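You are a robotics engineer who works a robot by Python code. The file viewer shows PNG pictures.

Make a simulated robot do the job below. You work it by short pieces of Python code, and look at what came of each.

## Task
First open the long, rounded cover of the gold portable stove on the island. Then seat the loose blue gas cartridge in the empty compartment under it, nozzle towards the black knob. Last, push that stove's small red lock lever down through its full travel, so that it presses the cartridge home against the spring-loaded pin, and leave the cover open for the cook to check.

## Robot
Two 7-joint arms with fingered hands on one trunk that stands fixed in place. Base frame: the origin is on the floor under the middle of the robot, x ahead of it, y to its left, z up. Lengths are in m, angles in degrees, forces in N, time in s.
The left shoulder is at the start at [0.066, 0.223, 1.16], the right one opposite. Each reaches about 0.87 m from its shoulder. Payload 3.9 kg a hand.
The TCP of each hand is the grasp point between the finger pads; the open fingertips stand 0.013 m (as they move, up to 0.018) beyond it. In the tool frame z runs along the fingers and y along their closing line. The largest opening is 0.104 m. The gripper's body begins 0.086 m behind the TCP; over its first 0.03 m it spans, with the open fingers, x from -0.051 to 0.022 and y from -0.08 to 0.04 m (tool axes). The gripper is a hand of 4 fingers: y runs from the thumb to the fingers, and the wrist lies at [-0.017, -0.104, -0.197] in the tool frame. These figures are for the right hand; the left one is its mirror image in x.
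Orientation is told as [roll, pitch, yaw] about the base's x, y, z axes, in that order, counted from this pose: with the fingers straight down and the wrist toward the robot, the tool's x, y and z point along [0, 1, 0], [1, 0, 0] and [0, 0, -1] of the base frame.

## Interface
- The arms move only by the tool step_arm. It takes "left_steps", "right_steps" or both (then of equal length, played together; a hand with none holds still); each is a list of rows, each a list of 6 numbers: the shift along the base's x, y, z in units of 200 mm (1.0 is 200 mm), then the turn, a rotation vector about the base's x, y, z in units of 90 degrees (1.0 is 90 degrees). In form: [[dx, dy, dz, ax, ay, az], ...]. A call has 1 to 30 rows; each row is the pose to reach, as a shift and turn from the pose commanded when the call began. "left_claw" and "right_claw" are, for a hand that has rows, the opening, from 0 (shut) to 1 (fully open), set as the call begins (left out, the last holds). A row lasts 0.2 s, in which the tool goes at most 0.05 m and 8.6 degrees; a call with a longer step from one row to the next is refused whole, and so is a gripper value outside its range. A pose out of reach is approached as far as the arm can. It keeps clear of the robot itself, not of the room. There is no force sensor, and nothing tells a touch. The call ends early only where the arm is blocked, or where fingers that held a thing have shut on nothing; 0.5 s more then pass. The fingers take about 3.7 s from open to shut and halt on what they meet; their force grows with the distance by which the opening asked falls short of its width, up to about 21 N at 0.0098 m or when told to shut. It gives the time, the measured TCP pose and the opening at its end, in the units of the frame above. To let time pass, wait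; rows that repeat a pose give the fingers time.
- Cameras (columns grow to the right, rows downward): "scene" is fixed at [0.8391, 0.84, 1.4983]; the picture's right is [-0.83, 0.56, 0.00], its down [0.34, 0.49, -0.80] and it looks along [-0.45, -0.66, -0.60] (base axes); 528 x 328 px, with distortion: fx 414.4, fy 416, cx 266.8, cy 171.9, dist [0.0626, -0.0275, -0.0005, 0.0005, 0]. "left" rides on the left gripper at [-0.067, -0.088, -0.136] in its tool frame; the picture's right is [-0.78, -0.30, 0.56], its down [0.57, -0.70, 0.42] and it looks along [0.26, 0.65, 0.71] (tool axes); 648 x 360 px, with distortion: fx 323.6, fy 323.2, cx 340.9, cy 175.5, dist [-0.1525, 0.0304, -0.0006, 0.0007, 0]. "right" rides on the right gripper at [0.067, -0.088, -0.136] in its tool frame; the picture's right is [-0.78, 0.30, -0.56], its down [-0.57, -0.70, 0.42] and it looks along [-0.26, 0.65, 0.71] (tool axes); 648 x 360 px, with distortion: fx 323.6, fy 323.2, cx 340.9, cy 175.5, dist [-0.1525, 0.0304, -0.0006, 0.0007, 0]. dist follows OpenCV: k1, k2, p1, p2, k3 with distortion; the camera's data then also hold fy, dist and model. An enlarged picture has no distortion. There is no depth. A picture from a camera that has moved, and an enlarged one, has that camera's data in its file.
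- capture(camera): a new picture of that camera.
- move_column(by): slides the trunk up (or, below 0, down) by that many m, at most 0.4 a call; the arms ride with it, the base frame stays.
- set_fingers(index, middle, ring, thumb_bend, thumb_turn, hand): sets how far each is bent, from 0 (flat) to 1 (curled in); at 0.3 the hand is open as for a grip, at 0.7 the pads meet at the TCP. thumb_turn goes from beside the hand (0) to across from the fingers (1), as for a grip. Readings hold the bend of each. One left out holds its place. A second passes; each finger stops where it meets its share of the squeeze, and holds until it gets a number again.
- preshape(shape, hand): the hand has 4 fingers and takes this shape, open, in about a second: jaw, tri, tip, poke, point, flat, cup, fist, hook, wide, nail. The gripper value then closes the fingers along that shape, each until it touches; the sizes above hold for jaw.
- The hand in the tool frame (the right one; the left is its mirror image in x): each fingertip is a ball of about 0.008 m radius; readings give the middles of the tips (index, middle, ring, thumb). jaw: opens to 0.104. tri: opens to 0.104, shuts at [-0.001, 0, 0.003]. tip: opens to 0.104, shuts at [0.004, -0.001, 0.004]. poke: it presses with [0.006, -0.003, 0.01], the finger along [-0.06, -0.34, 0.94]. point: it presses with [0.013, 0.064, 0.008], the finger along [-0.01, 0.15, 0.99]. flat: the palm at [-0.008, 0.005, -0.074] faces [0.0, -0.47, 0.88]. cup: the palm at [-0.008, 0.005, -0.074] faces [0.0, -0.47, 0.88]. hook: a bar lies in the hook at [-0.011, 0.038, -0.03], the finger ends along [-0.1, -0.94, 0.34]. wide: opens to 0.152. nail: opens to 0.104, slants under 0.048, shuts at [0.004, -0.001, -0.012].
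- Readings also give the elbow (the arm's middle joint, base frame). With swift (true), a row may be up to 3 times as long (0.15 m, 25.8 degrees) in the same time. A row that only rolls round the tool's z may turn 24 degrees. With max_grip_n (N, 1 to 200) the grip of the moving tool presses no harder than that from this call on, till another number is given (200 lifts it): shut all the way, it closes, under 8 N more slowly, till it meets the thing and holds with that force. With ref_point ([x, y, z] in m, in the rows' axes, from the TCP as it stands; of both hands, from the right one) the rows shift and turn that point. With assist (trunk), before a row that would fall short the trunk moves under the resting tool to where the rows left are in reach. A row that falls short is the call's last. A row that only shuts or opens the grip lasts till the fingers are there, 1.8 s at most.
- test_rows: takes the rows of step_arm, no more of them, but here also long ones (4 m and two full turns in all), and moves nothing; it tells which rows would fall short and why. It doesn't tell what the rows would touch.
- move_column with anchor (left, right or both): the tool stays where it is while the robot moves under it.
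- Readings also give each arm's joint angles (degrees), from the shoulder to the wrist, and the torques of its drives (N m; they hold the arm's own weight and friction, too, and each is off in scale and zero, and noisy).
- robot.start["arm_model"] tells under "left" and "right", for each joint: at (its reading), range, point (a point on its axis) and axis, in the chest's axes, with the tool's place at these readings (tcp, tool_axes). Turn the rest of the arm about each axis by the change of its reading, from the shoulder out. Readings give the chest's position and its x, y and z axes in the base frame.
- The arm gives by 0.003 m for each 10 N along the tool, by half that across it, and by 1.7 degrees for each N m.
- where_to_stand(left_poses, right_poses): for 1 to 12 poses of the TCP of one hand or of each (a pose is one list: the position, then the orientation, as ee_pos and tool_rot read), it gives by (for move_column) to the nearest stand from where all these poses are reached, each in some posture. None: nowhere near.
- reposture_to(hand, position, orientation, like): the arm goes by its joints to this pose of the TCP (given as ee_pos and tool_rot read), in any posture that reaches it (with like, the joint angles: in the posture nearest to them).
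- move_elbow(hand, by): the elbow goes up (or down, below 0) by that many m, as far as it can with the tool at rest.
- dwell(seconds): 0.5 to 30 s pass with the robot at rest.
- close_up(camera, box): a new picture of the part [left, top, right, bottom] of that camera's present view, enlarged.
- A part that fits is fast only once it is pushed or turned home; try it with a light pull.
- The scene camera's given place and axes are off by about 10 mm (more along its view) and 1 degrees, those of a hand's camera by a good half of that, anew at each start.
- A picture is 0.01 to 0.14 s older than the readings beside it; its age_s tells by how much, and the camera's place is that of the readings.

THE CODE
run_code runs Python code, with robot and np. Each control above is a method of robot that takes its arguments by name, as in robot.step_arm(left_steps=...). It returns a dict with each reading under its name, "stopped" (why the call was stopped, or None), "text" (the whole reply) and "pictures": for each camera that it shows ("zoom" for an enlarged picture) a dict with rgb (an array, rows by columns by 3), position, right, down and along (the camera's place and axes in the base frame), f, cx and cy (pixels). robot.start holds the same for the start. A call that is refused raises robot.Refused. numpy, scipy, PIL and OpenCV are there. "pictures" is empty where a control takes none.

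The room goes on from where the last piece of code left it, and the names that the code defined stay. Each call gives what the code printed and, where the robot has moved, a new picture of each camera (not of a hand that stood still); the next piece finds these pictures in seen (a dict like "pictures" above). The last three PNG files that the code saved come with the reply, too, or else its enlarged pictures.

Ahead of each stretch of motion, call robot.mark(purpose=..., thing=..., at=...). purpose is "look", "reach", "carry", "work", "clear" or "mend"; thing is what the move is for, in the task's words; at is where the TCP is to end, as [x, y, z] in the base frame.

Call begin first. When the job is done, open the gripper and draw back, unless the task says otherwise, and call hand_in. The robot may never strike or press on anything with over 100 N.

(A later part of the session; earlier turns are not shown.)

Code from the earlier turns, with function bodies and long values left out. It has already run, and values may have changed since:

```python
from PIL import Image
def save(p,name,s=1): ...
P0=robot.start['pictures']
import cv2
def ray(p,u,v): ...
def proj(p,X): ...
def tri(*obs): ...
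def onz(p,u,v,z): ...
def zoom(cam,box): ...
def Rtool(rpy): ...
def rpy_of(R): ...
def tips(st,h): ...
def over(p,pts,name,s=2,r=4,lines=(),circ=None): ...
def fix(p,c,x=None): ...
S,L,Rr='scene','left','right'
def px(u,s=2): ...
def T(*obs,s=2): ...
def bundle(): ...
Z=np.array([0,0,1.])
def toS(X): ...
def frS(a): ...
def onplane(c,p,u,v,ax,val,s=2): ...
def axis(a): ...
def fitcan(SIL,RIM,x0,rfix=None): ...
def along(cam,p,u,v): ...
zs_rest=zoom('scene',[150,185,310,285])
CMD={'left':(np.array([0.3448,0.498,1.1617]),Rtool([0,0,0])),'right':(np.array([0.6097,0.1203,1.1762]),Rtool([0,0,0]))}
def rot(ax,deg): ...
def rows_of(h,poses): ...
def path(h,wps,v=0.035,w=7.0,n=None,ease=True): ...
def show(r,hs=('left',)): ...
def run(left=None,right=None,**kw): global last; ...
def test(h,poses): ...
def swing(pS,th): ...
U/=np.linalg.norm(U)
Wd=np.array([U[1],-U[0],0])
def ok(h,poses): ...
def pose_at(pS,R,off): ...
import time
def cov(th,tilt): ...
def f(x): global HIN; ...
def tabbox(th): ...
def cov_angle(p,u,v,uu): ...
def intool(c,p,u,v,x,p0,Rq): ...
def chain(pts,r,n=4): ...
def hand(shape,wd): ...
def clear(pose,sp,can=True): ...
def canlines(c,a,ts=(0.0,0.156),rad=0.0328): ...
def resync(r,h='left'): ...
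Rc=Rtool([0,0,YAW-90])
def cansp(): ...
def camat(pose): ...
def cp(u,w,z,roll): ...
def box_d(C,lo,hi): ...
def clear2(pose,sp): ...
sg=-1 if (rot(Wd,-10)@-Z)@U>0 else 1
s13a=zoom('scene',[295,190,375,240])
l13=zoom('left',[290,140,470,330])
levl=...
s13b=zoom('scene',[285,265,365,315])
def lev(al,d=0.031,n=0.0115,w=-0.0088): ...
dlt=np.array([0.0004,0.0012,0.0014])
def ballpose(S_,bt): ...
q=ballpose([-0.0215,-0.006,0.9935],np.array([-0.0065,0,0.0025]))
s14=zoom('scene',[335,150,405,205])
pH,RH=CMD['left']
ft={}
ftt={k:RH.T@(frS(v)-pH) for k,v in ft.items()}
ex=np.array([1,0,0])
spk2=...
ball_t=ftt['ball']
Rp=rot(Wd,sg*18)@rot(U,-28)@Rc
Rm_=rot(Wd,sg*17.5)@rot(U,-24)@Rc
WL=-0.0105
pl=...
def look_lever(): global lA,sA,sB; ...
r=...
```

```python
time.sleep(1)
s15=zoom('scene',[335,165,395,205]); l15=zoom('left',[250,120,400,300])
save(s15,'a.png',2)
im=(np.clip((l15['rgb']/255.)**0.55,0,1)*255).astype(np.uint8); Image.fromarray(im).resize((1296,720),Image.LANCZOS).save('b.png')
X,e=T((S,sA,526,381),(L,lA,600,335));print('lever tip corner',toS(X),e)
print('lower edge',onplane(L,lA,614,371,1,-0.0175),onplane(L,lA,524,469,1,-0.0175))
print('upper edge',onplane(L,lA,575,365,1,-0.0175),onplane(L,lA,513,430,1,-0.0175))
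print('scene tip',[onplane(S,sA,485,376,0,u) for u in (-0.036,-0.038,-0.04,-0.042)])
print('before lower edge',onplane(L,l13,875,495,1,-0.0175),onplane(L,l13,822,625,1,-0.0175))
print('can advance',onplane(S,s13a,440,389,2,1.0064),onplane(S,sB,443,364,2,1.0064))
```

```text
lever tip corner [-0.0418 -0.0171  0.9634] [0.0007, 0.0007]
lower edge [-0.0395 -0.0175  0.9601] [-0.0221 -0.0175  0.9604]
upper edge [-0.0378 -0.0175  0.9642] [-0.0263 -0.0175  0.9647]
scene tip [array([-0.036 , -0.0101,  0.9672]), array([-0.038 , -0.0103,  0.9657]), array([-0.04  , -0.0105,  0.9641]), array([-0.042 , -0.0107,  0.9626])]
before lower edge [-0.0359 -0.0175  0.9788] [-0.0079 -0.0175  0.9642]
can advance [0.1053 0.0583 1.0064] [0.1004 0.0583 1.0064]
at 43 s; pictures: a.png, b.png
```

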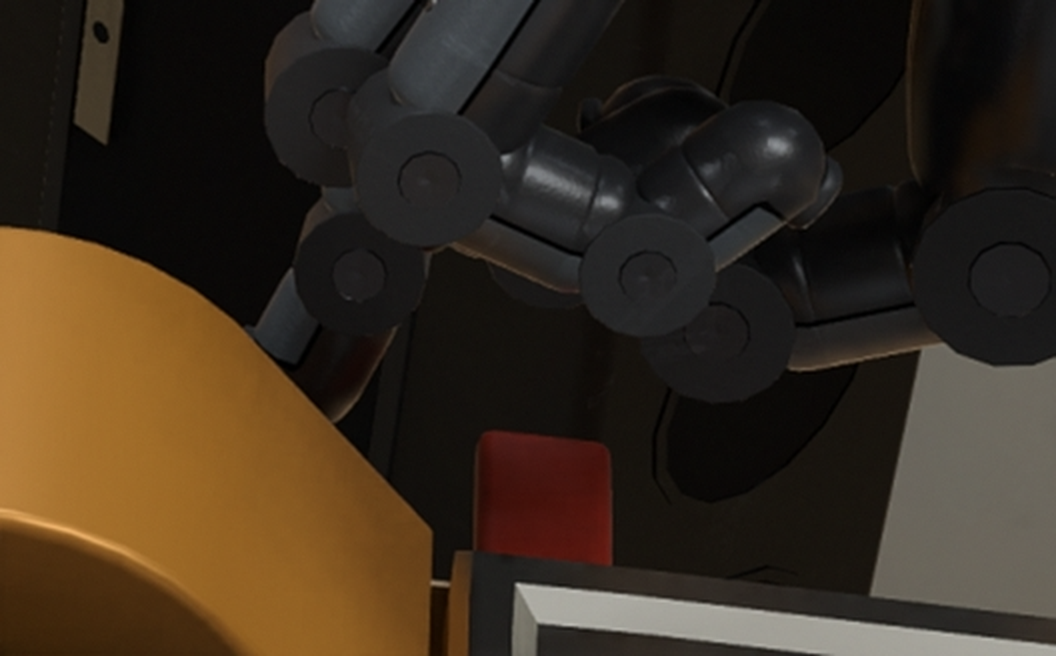

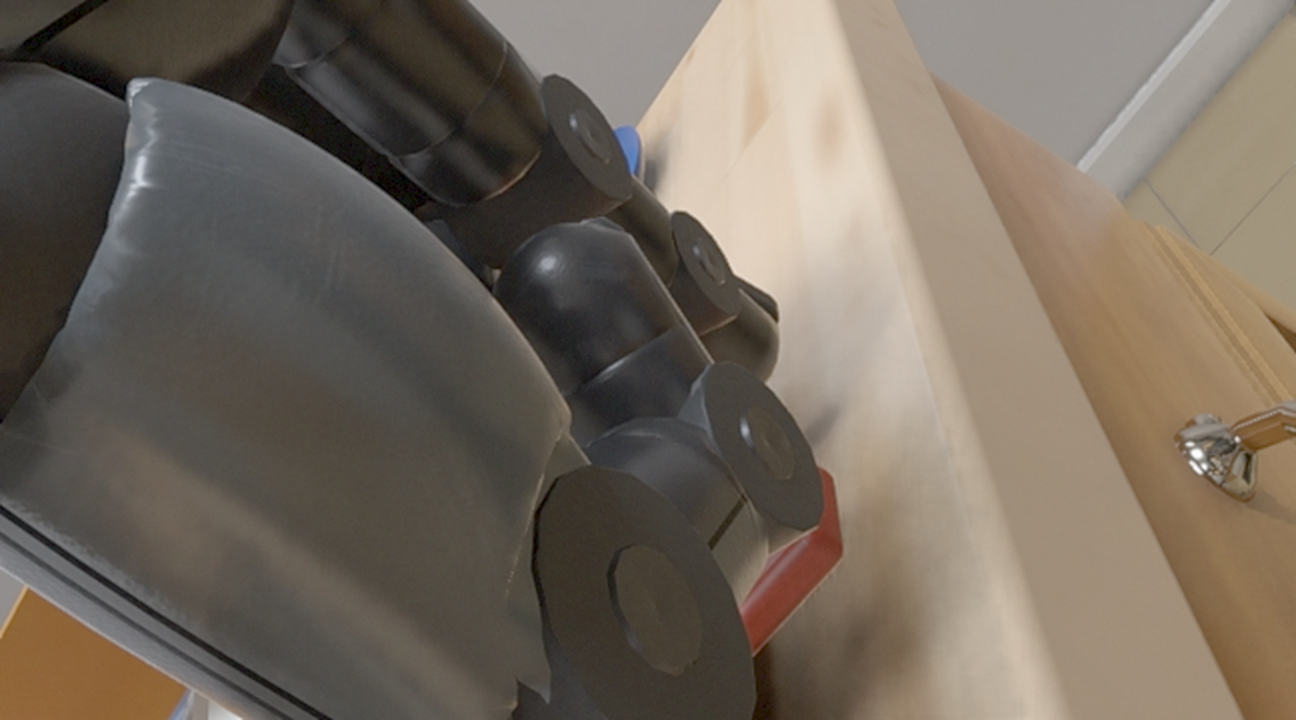

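```python
pH,RH=CMD['left']
bs=onplane(S,s15,305,372,0,-0.0355); print(bs)
ball_t=RH.T@(frS([-0.0355,0.0185,0.9742])-pH); print(ball_t)
for ro,ti in ((-8,18),(-8,14),(-8,10),(-8,6)):
    Rp=rot(Wd,sg*ti)@rot(U,ro)@Rc
    pl=path('left',[pose_at([-0.033,0.002,0.98],rot(Wd,sg*(ti+18)/2)@rot(U,-17)@Rc,ball_t),pose_at([-0.031,WL,0.978],Rp,ball_t)],v=0.012)
    g=ok('left',pl+[lev(a,w=WL) for a in (0,-20,-40)])
    print(ro,ti,g,[clear2(lev(a,w=WL),spk2) for a in (-20,-40)])
    if g: break
print([(toS(q[0]+q[1]@ball_t),clear2(q,spk2)) for q in pl])
```

```text
[-0.0355  0.02    0.9729]
[-0.0095  0.0114  0.0059]
left hand would fall short: row 4, 5, 6, 7, 8 (row 4: joint 1, 4 at its end (1 is at the shoulder); short by 0.005 m and 5.0 degrees; another posture of the arm reaches the last pose; with assist the robot looks for a place from which the rows are in reach)
left fingertips at the last pose, as now bent (base frame): [[0.315, 0.404, 0.95], [0.3, 0.423, 1.002], [0.308, 0.437, 1.016], [0.283, 0.41, 0.988]]
-8 18 False [{'tray': 24, 'sup': 48, 'table': 42, 'knob': 26, 'hous': 16, 'can': 74}, {'tray': 13, 'sup': 44, 'table': 31, 'knob': 22, 'hous': 8, 'can': 69}]
-8 14 True [{'tray': 22, 'sup': 44, 'table': 43, 'knob': 26, 'hous': 13, 'can': 70}, {'tray': 11, 'sup': 40, 'table': 32, 'knob': 21, 'hous': 6, 'can': 65}]
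[(array([-0.0349,  0.0147,  0.9764]), {'tray': 30, 'sup': 54, 'table': 46, 'knob': 28, 'hous': 22, 'can': 77}), (array([-0.0338,  0.0069,  0.9797]), {'tray': 33, 'sup': 53, 'table': 53, 'knob': 33, 'hous': 25, 'can': 78}), (array([-0.0326, -0.0008,  0.9796]), {'tray': 35, 'sup': 52, 'table': 57, 'knob': 35, 'hous': 25, 'can': 78}), (array([-0.0314, -0.008 ,  0.9785]), {'tray': 36, 'sup': 50, 'table': 59, 'knob': 35, 'hous': 24, 'can': 76}), (array([-0.031 , -0.0105,  0.978 ]), {'tray': 36, 'sup': 49, 'table': 60, 'knob': 36, 'hous': 24, 'can': 76})]
at 43 s; pictures: scene
```

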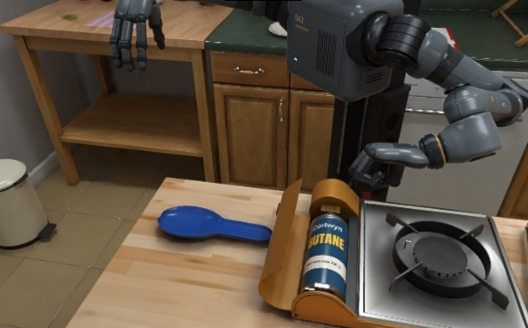

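```python
robot.mark(purpose='mend',thing='red lock lever',at=list(map(float,pl[-1][0])))
r=run(left=pl); print(r['left_fingertips'])
def levlines(al):
    a=np.radians(al);f=lambda d,w:[-d*np.cos(a)+0.0035*np.sin(a),w,0.9612+d*np.sin(a)+0.0035*np.cos(a)]
    return [frS([f(0.006,-0.0022),f(0.0405,-0.0022),f(0.0405,-0.0175),f(0.006,-0.0175),f(0.006,-0.0022)])]
levl=levlines(0); look_lever()
```

```text
t 44.6 stopped None
left pos [0.3108, 0.418, 0.9832] S [-0.0235 -0.021   0.9832] cmdS [-0.0229 -0.0226  0.9845] rot [14.1, -8.1, -47.2] cmd [ 14.1  -7.8 -47.2] w 0.0 bend [0.71, 0.93, 0.95, 1.0, 1.0]
 q [-61.4, 49.7, 65.2, 143.9, 109.8, -62.6, -50.8] tau [-1.2, 4.34, 7.29, 1.06, -0.39, 0.53, 0.07] elbow [-0.1467, 0.428, 1.1072]
 tipsS [[-0.0302, -0.0193, 0.9783], [-0.0232, -0.031, 1.03], [-0.0064, -0.0357, 1.0412], [-0.0397, -0.0312, 1.02]]
[[-0.0077, 0.0012, 0.0033], [0.0116, -0.0033, -0.0463], [0.0306, -0.007, -0.0537], [-0.0068, -0.0043, -0.0407]]
at 45 s; pictures: scene, left, a.png, b.png, c.png
```

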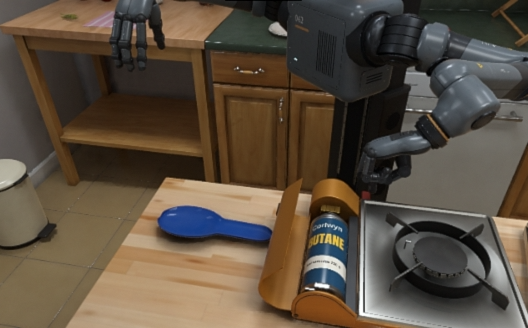

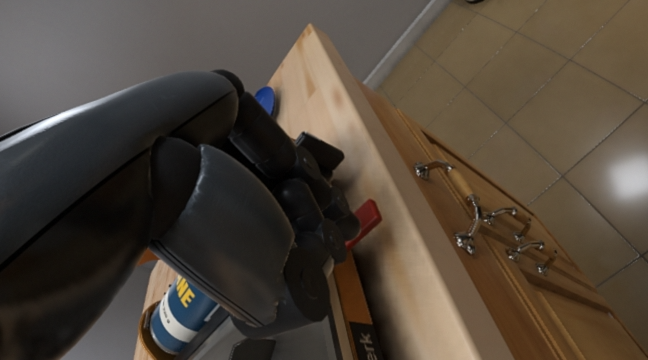

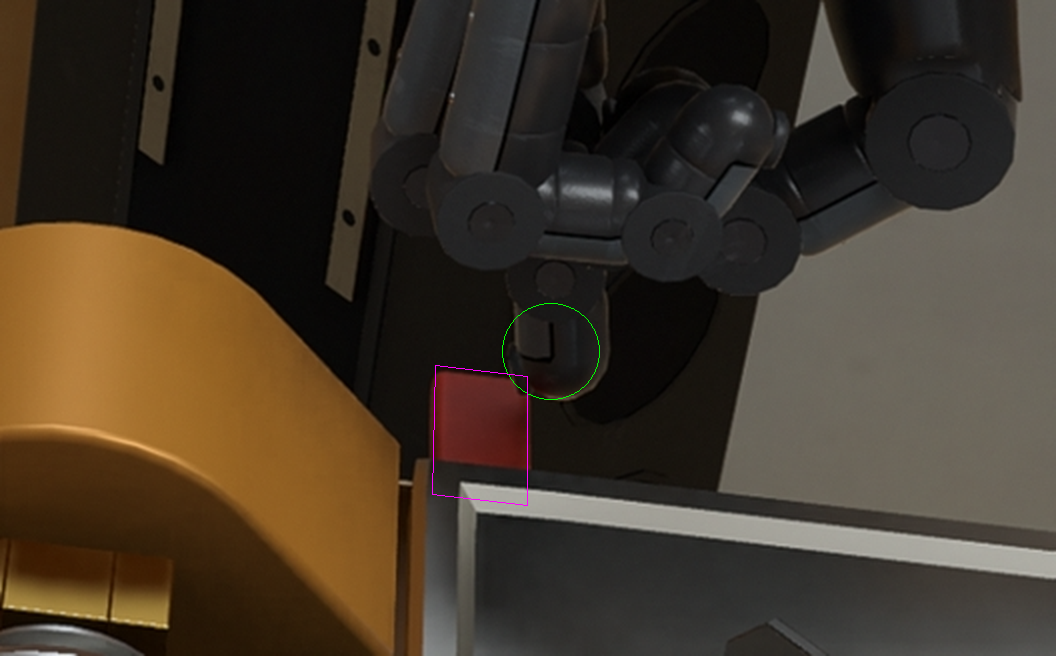

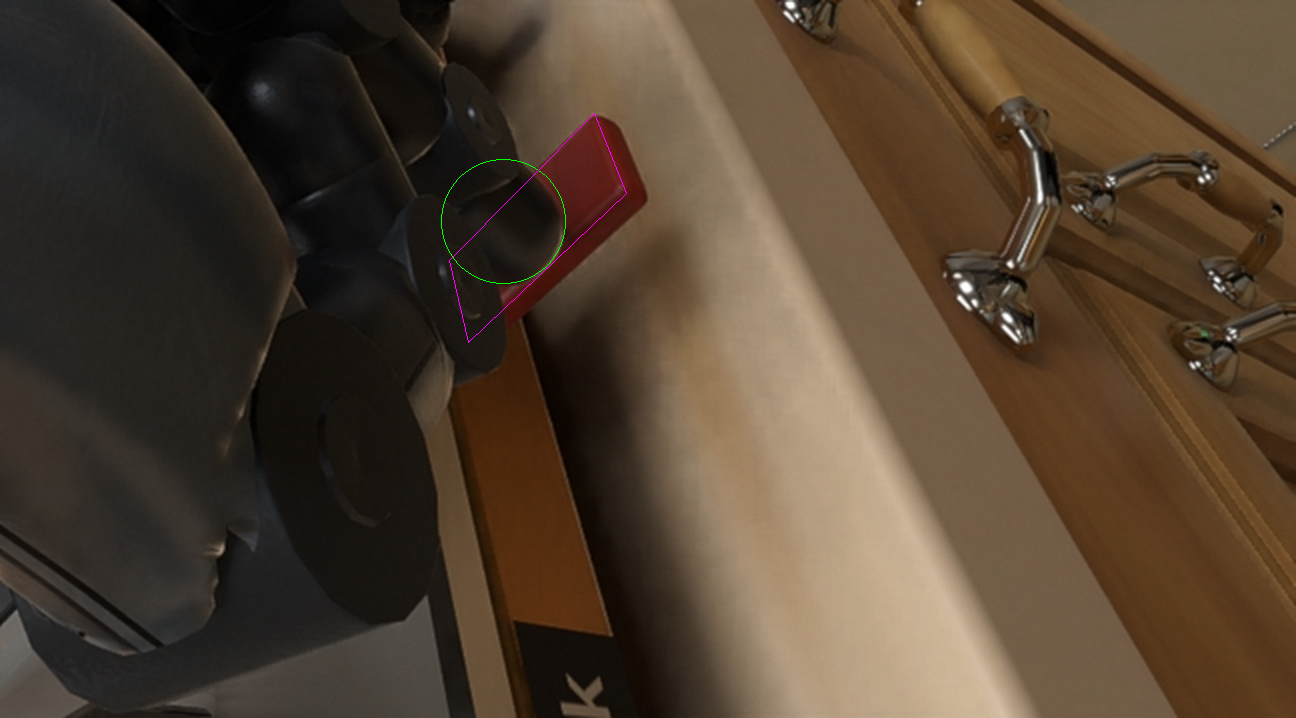

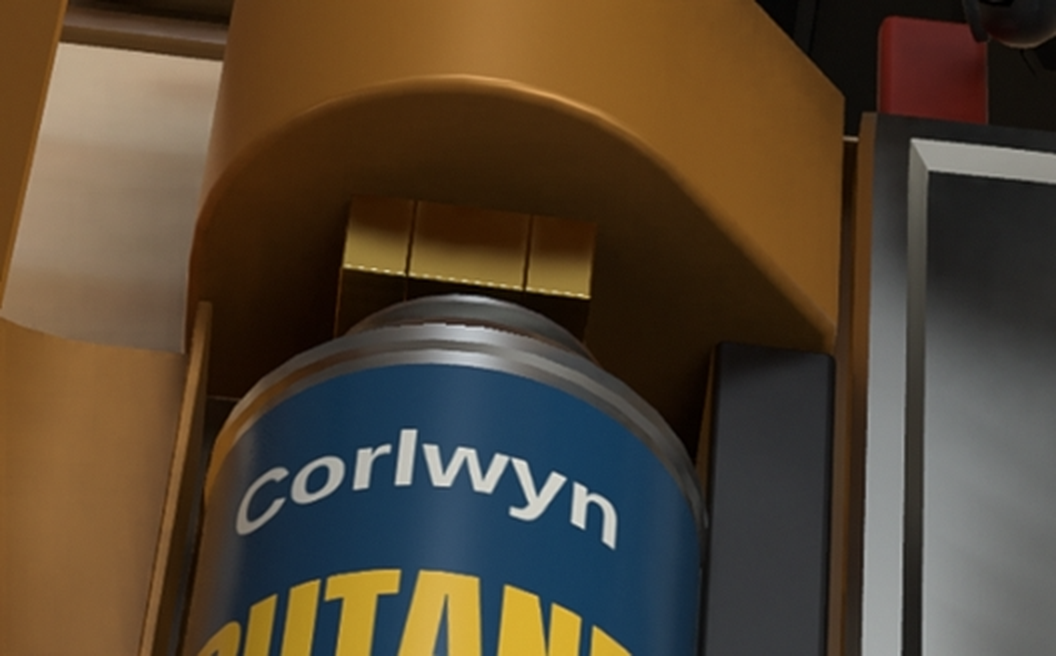

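```python
pH,RH=CMD['left']
X,e=T((S,sA,560,352),(L,lA,503,222));print(toS(X),e)
ball_t=RH.T@(frS([-0.030,-0.0203,0.9785])-pH); print(ball_t)
Rp=rot(Wd,sg*14)@rot(U,-12)@Rc
WL=-0.0102
pl=[pose_at([-0.0305,-0.0135,0.9785],rot(Wd,sg*14)@rot(U,-10.5)@Rc,ball_t),pose_at([-0.031,WL,0.9765],Rp,ball_t)]+[lev(a,w=WL) for a in (0,-6,-12,-17)]
if ok('left',pl+[lev(-40,w=WL)]):
    robot.mark(purpose='work',thing='red lock lever',at=list(map(float,lev(-29,w=WL)[0])))
    r=run(left=pl); print(r['left_fingertips'],toS(pl[-1][0]+Rp@ball_t)); levl=levlines(-17); look_lever()
```

```text
[-0.0304 -0.0204  0.9788] [0.0005, 0.0005]
[-0.0084  0.0017  0.0043]
t 46.3 stopped None
left pos [0.3134, 0.41, 0.9715] S [-0.0273 -0.0135  0.9715] cmdS [-0.0258 -0.0127  0.9687] rot [14.6, -11.7, -48.3] cmd [ 14.3 -11.6 -48.2] w 0.0 bend [0.71, 0.93, 0.95, 1.0, 1.0]
 q [-54.7, 44.0, 59.1, 144.0, 106.4, -65.4, -53.0] tau [-2.88, 4.91, 5.79, 2.08, -0.44, 0.32, 0.13] elbow [-0.1405, 0.4126, 1.0651]
 tipsS [[-0.0329, -0.0126, 0.9672], [-0.027, -0.0264, 1.0176], [-0.0102, -0.0316, 1.0285], [-0.0435, -0.0253, 1.0073]]
[[-0.0065, 0.0003, 0.0029], [0.0116, -0.0033, -0.0463], [0.0306, -0.007, -0.0537], [-0.0069, -0.0034, -0.0403]] [-0.033  -0.0102  0.9629]
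at 46 s; pictures: scene, left, a.png, b.png, c.png
```

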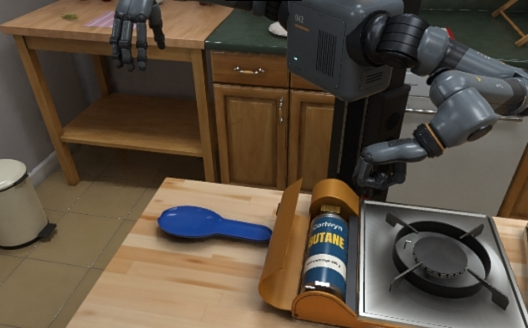

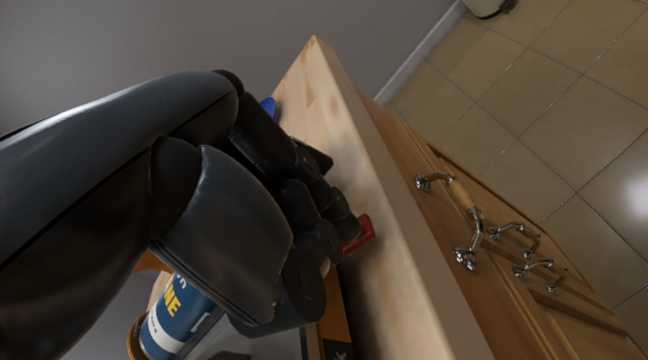

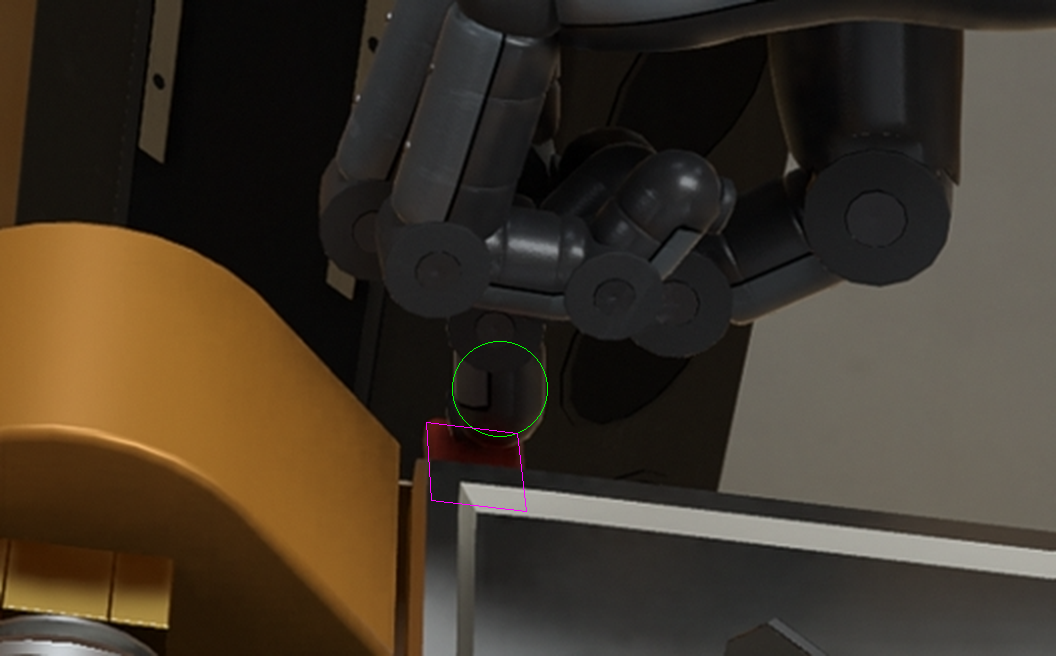

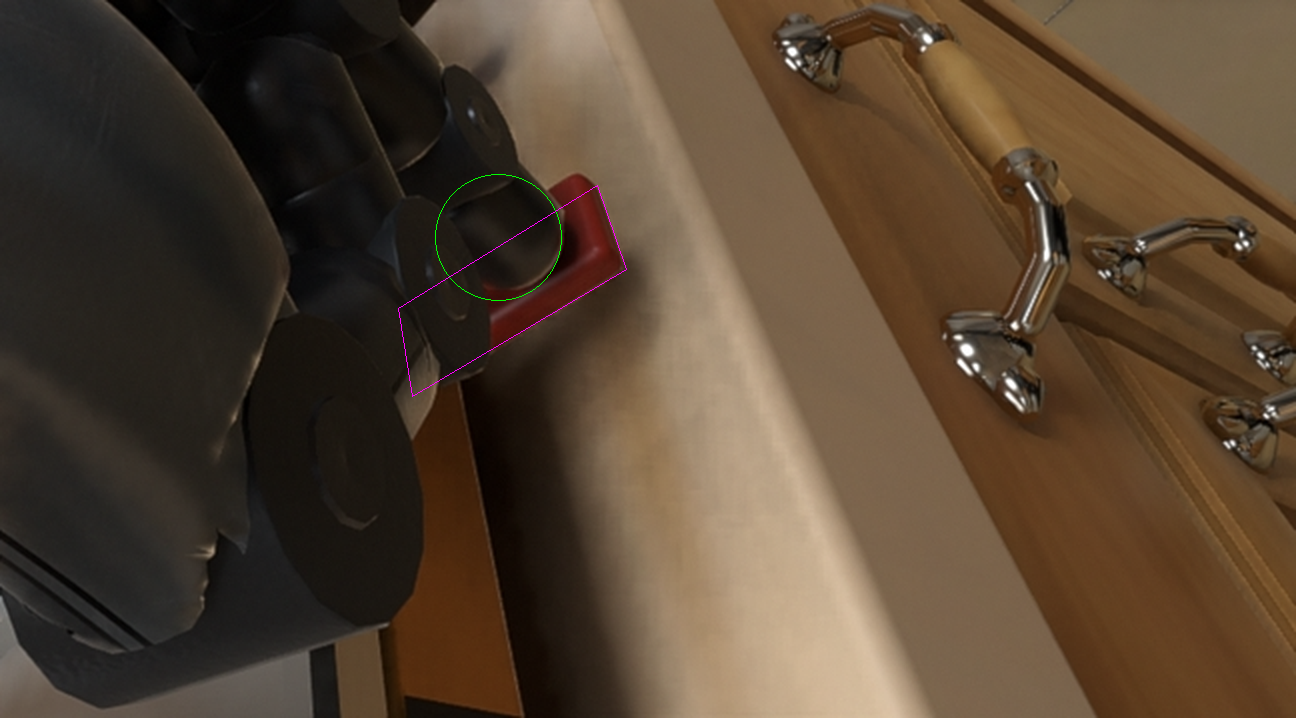

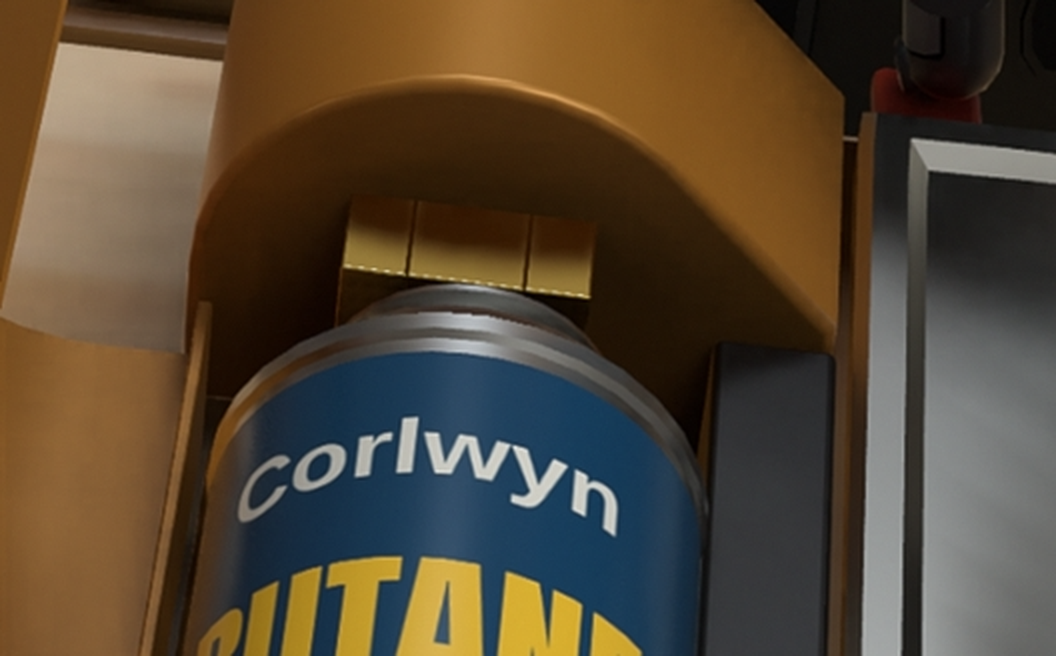

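```python
def adv(p):
    g=lambda q: cv2.cvtColor(q['rgb'],cv2.COLOR_RGB2GRAY).astype(np.float32)
    t=g(s13a)[220:275,150:290]; m=cv2.matchTemplate(g(p),t,cv2.TM_CCOEFF_NORMED); y,x=np.unravel_index(m.argmax(),m.shape)
    yy=y+0.5*(m[y-1,x]-m[y+1,x])/(m[y-1,x]-2*m[y,x]+m[y+1,x])
    return (onplane(S,s13a,440,495,2,1.006)[0]-onplane(S,p,440+2*(x-150),495+2*(yy-220),2,1.006)[0])*1000
print(adv(sB))
WL=-0.0095
pl=[lev(a,w=WL,d=0.0305) for a in (-22,-27,-31)]
if ok('left',pl):
    r=run(left=pl); print(r['left_fingertips'],toS(pl[-1][0]+Rp@ball_t)); levl=levlines(-25); look_lever(); print(adv(sB))
```

```text
7.265921867320779
t 47.2 stopped None
left pos [0.3154, 0.4087, 0.968] S [-0.0268 -0.0112  0.968 ] cmdS [-0.0249 -0.012   0.9609] rot [14.9, -11.8, -48.4] cmd [ 14.3 -11.6 -48.2] w 0.0 bend [0.71, 0.93, 0.95, 1.0, 1.0]
 q [-52.2, 42.3, 57.6, 144.0, 104.4, -67.2, -52.9] tau [-4.53, 4.6, 3.02, 0.59, -0.88, -0.95, 0.0] elbow [-0.1329, 0.4075, 1.0538]
 tipsS [[-0.0323, -0.011, 0.9629], [-0.0268, -0.0242, 1.014], [-0.01, -0.0293, 1.0251], [-0.0434, -0.0232, 1.0034]]
[[-0.0066, -0.0006, 0.0035], [0.0116, -0.0033, -0.0463], [0.0306, -0.007, -0.0537], [-0.0072, -0.0036, -0.0401]] [-0.0321 -0.0095  0.9551]
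7.98000222177675
at 47 s; pictures: scene, a.png, b.png, c.png
```

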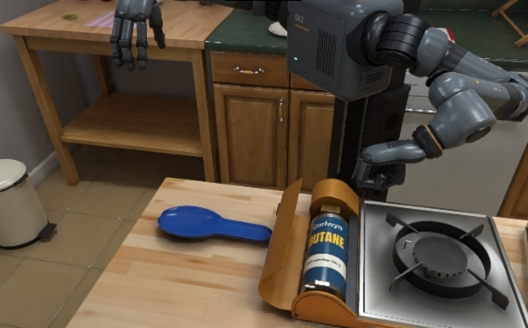

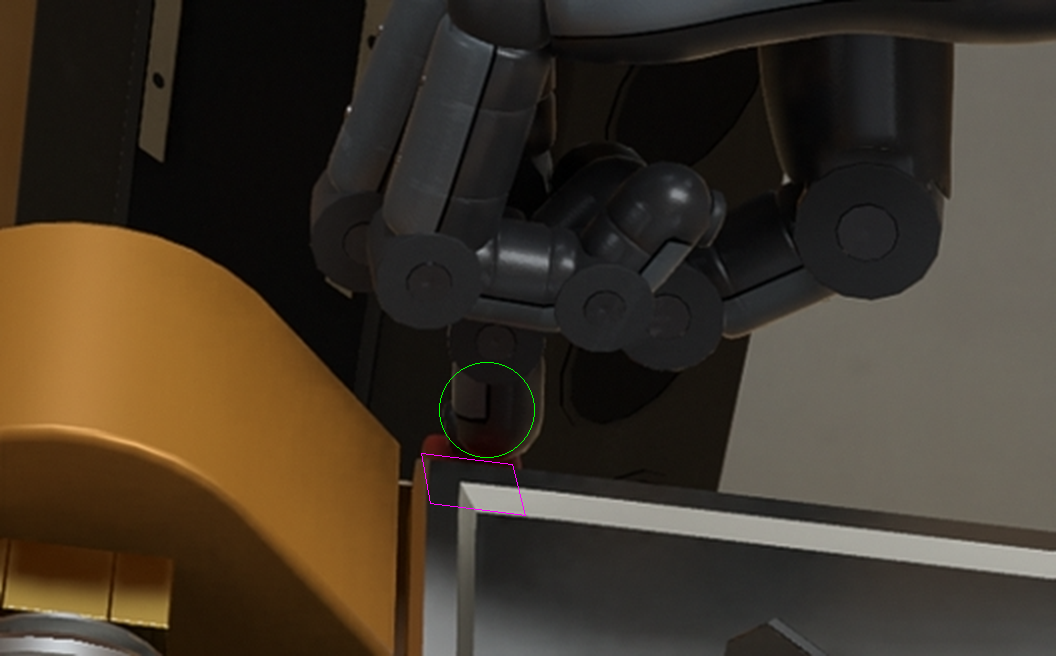

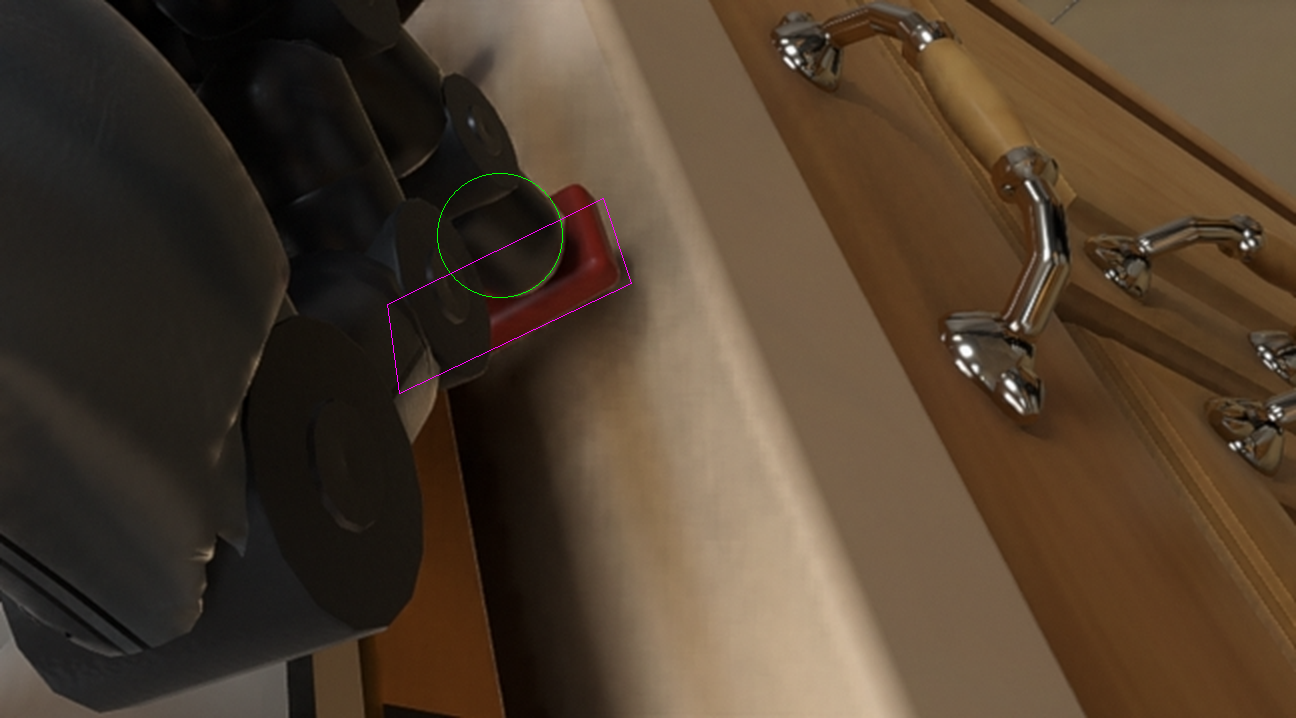

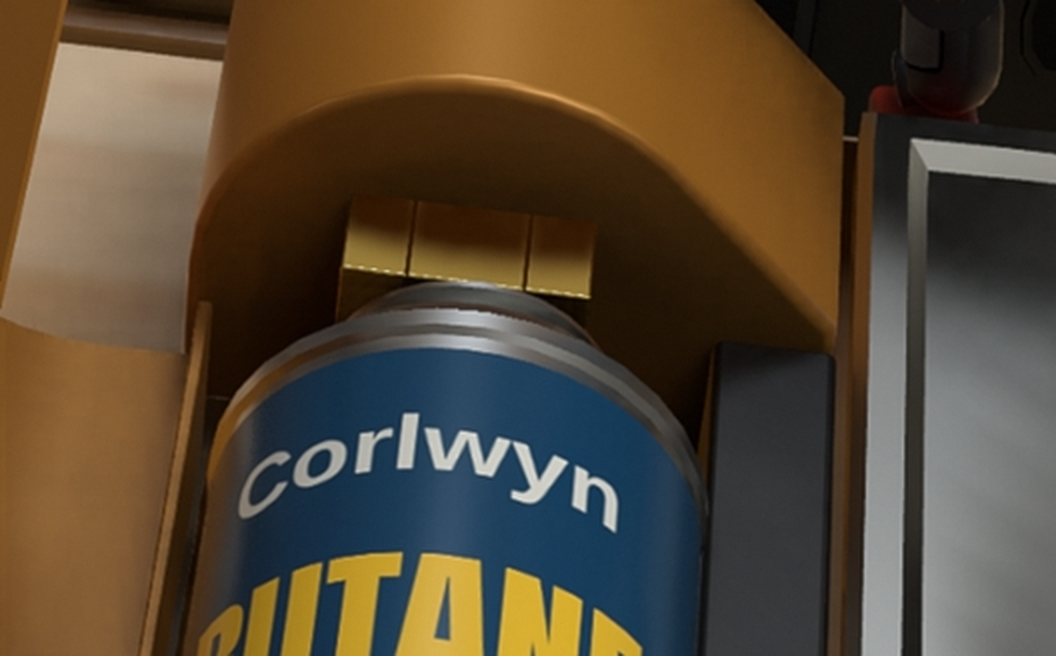

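```python
sA0=sA; rear0=zoom('scene',[285,265,365,315])
p,R=CMD['left']
r=run(left=[(p-0.002*Z,R),(p-0.0035*Z+0.0005*U,R)]); print(r['left_fingertips']); levl=levlines(-18); look_lever(); print(adv(sB))
rear1=zoom('scene',[285,265,365,315])
Image.fromarray(np.vstack([np.hstack([s13b['rgb'],rear0['rgb']]),np.hstack([rear1['rgb'],sB['rgb']])])).save('c.png')
```

```text
t 48.0 stopped None
left pos [0.3152, 0.4089, 0.9688] S [-0.0268 -0.0115  0.9688] cmdS [-0.0244 -0.012   0.9574] rot [15.1, -11.9, -48.5] cmd [ 14.3 -11.6 -48.2] w 0.0 bend [0.71, 0.93, 0.95, 1.0, 1.0]
 q [-52.2, 42.2, 57.4, 144.0, 104.3, -67.0, -53.1] tau [-5.62, 5.08, 1.06, -0.16, -1.21, -1.71, -0.02] elbow [-0.1337, 0.406, 1.0502]
 tipsS [[-0.0323, -0.0113, 0.9637], [-0.0269, -0.0245, 1.0148], [-0.0102, -0.0297, 1.0259], [-0.0429, -0.0239, 1.0044]]
[[-0.0066, -0.0006, 0.0035], [0.0116, -0.0033, -0.0463], [0.0306, -0.007, -0.0537], [-0.0065, -0.0039, -0.0403]]
7.980509966340588
at 48 s; pictures: scene, a.png, b.png, c.png
```

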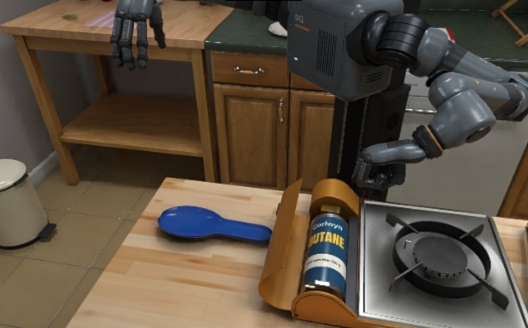

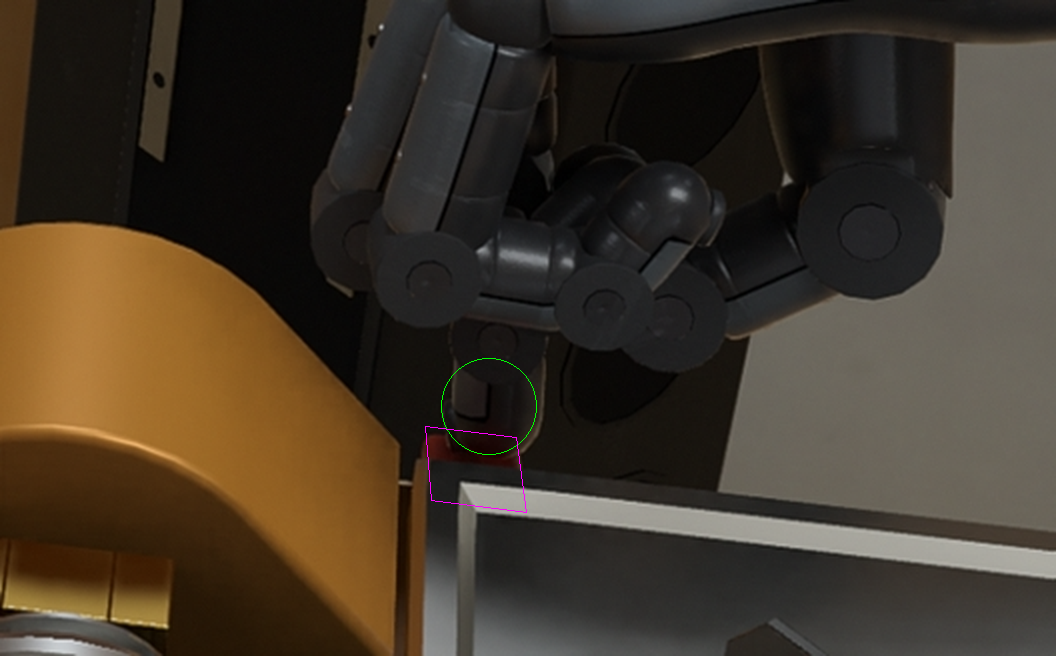

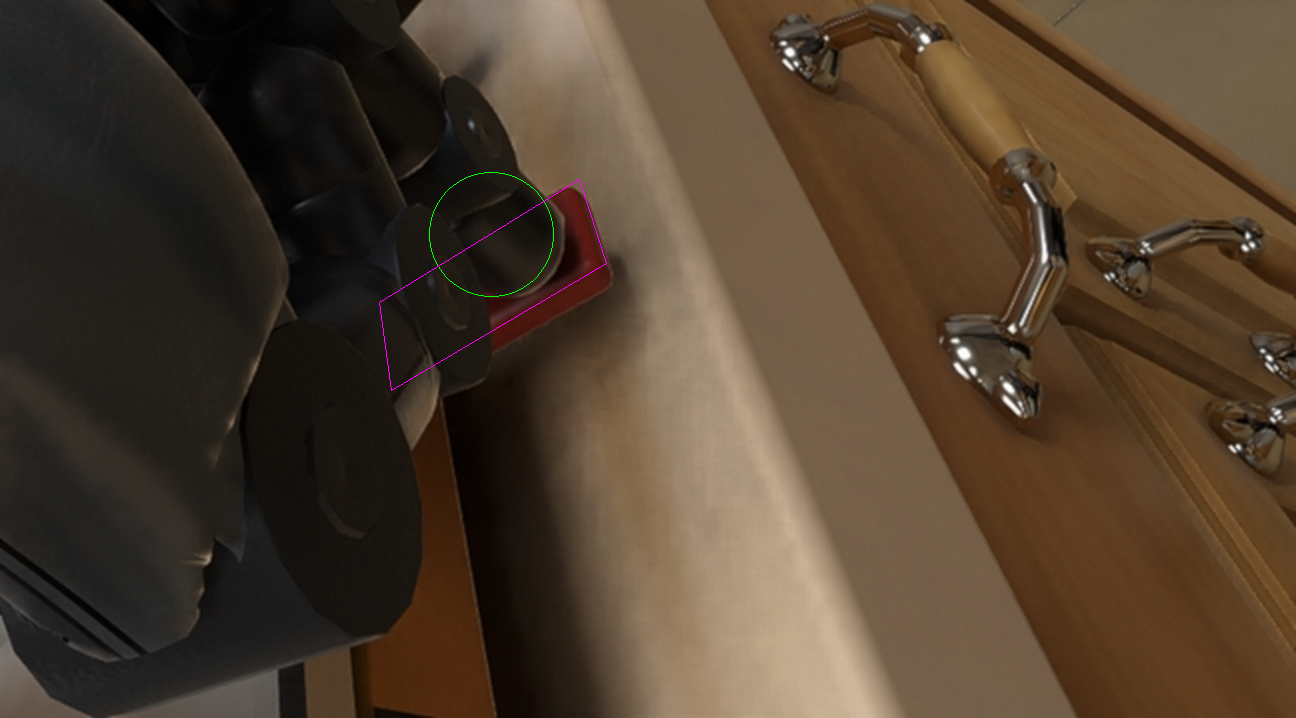

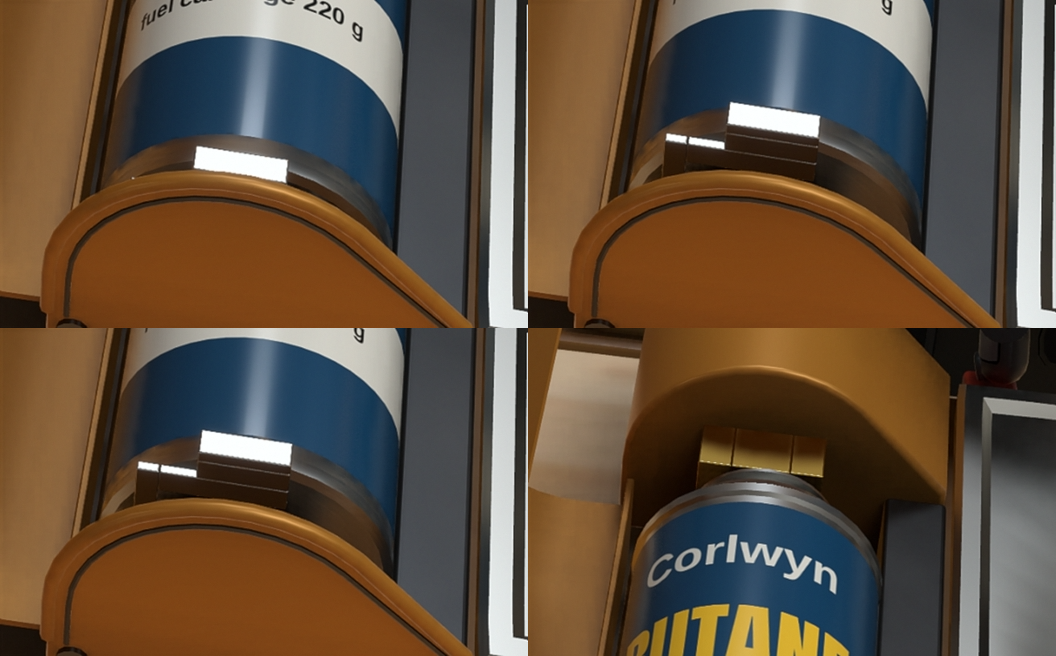

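```python
print('lip travel',onplane(S,s13b,485,306,2,1.0122)-onplane(S,rear1,2*247,2*(437-328),2,1.0122))
p,R=CMD['left']
home=(np.array([0.385,0.535,1.15]),Rtool([0,0,-15]))
up=[(p+0.008*Z,R),(p+0.022*Z+0.001*U,R)]
keep=CMD['left'];CMD['left']=up[-1]
rest=path('left',[(p+0.075*Z+0.012*U-0.005*Wd,rot(Wd,sg*11)@rot(U,-10)@Rc),home],v=0.038)
CMD['left']=keep; pl=up+rest
spall=np.vstack([spk2,np.r_[ball_t,0.009]])
print([min(clear2(q,spall).values()) for q in pl])
if ok('left',pl):
    robot.mark(purpose='clear',thing='red lock lever',at=list(map(float,home[0])))
    r=run(left=pl)
    r=robot.preshape(shape='jaw',hand='left'); show(r)
    time.sleep(1.5)
    sB=zoom('scene',[295,190,375,240]); print(adv(sB)); save(sB,'a.png',2)
    cam_=fix(robot.capture(camera='left')['pictures']['left'],L)
    u,v=proj(cam_,frS([0.068,0.056,0.98]))[0]; lz=zoom('left',[int(u-50),int(v-30),int(u+50),int(v+30)]); save(lz,'b.png',2)
    u,v=proj(cam_,frS([-0.02,0.025,0.97]))[0]; lk=zoom('left',[int(u-70),int(v-70),min(648,int(u+70)),int(v+70)]); save(lk,'c.png',2)
```

```text
lip travel [ 0.012  -0.0001  0.    ]
[9, 17, 19, 40, 64, 83, 97, 112, 124, 134, 137]
t 50.6 stopped None
left pos [0.3853, 0.5343, 1.1518] S [ 0.1113 -0.0511  1.1518] cmdS [ 0.1116 -0.0518  1.15  ] rot [-0.1, 0.3, -15.1] cmd [  0.   0. -15.] w 0.0 bend [0.71, 0.93, 0.95, 1.0, 1.0]
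 q [-45.0, 81.8, 75.1, 108.6, 107.1, -85.1, -9.9] tau [2.73, 8.93, 9.35, -0.5, -0.62, 0.64, 0.08] elbow [-0.0081, 0.5022, 1.1769]
 tipsS [[0.105, -0.048, 1.1482], [0.1199, -0.0596, 1.1981], [0.1345, -0.0723, 1.2055], [0.1039, -0.05, 1.1911]]
t 51.5 stopped None
left pos [0.3852, 0.5342, 1.1516] S [ 0.1112 -0.0511  1.1516] cmdS [ 0.1116 -0.0518  1.15  ] rot [0.0, 0.2, -15.2] cmd [  0.   0. -15.] w 0.0907 bend [0.33, 0.36, 0.34, 0.36, 0.98]
 q [-45.0, 81.7, 75.2, 108.8, 107.1, -85.0, -10.0] tau [3.93, 8.85, 8.8, -0.37, -0.54, 0.64, 0.06] elbow [-0.009, 0.5054, 1.1739]
 tipsS [[0.1295, 0.0041, 1.148], [0.1466, -0.0114, 1.1476], [0.168, -0.0217, 1.1491], [0.0826, -0.1002, 1.1496]]
7.975871916510613
at 52 s; pictures: scene, left, a.png, b.png, c.png
```

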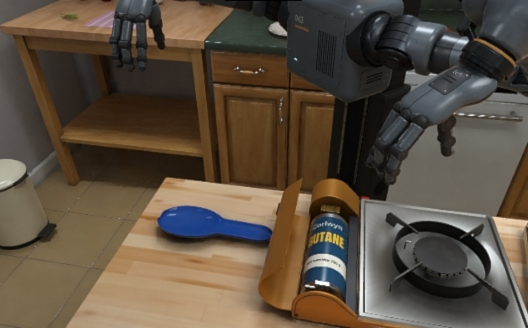

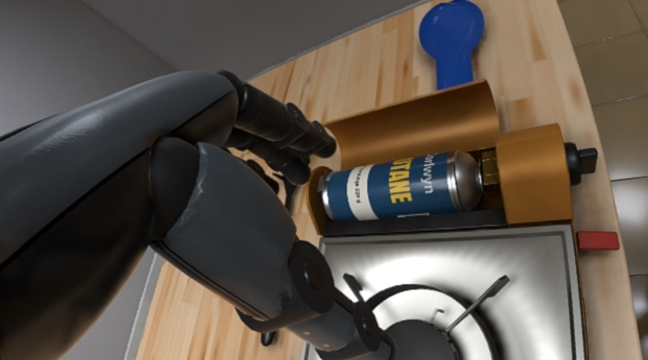

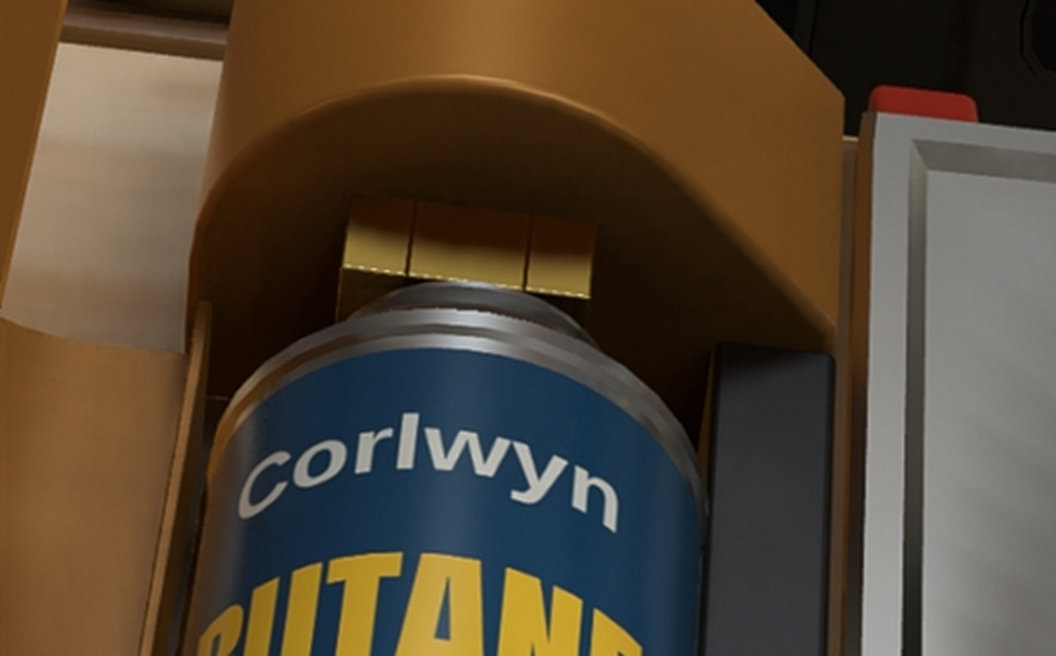

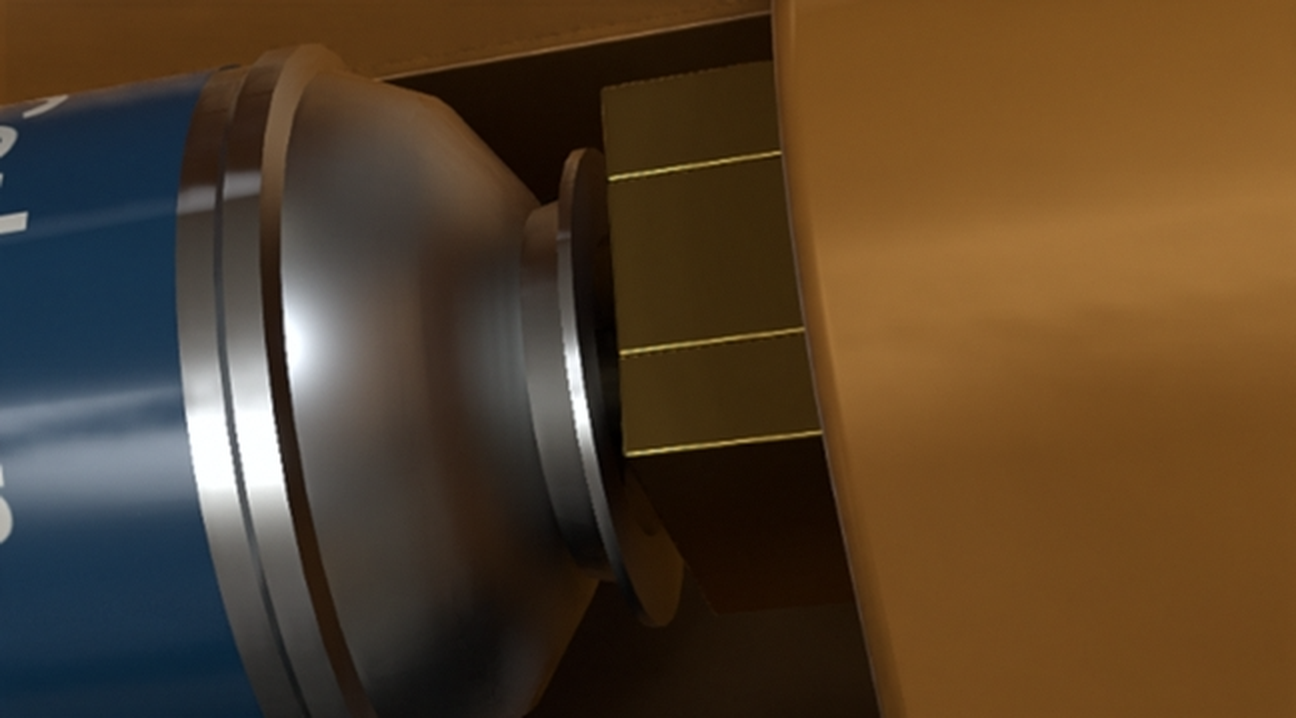

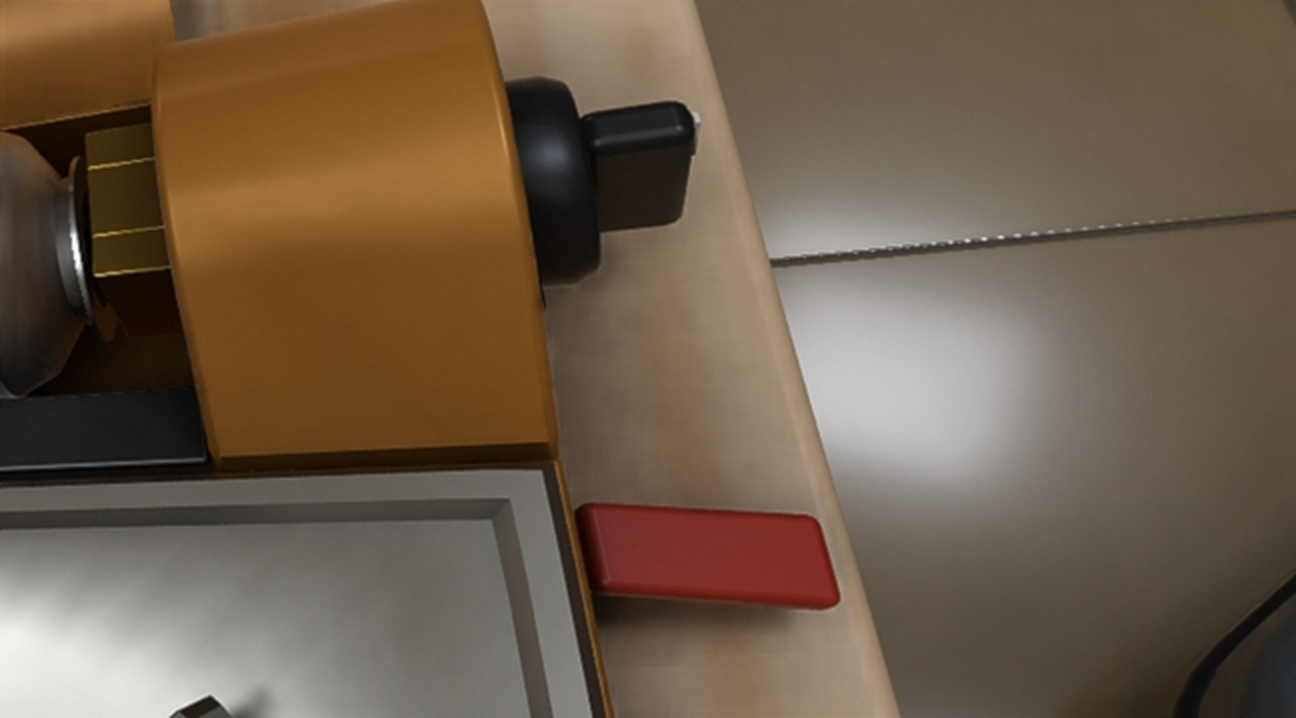

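```python
now=robot.capture(camera='scene')['pictures']['scene']
Image.fromarray(np.hstack([P0['scene']['rgb'],now['rgb']])).save('a.png')
z=zoom('scene',[150,185,310,285]); Image.fromarray(np.hstack([zs_rest['rgb'],z['rgb']])).save('b.png')
print('advance',adv(zoom('scene',[295,190,375,240])))
print('knob top',onplane(L,lk,685,128,2,0.9905))
```

```text
advance 7.975818074147711
knob top [-0.0301  0.058   0.9905]
at 52 s; pictures: a.png, b.png
```

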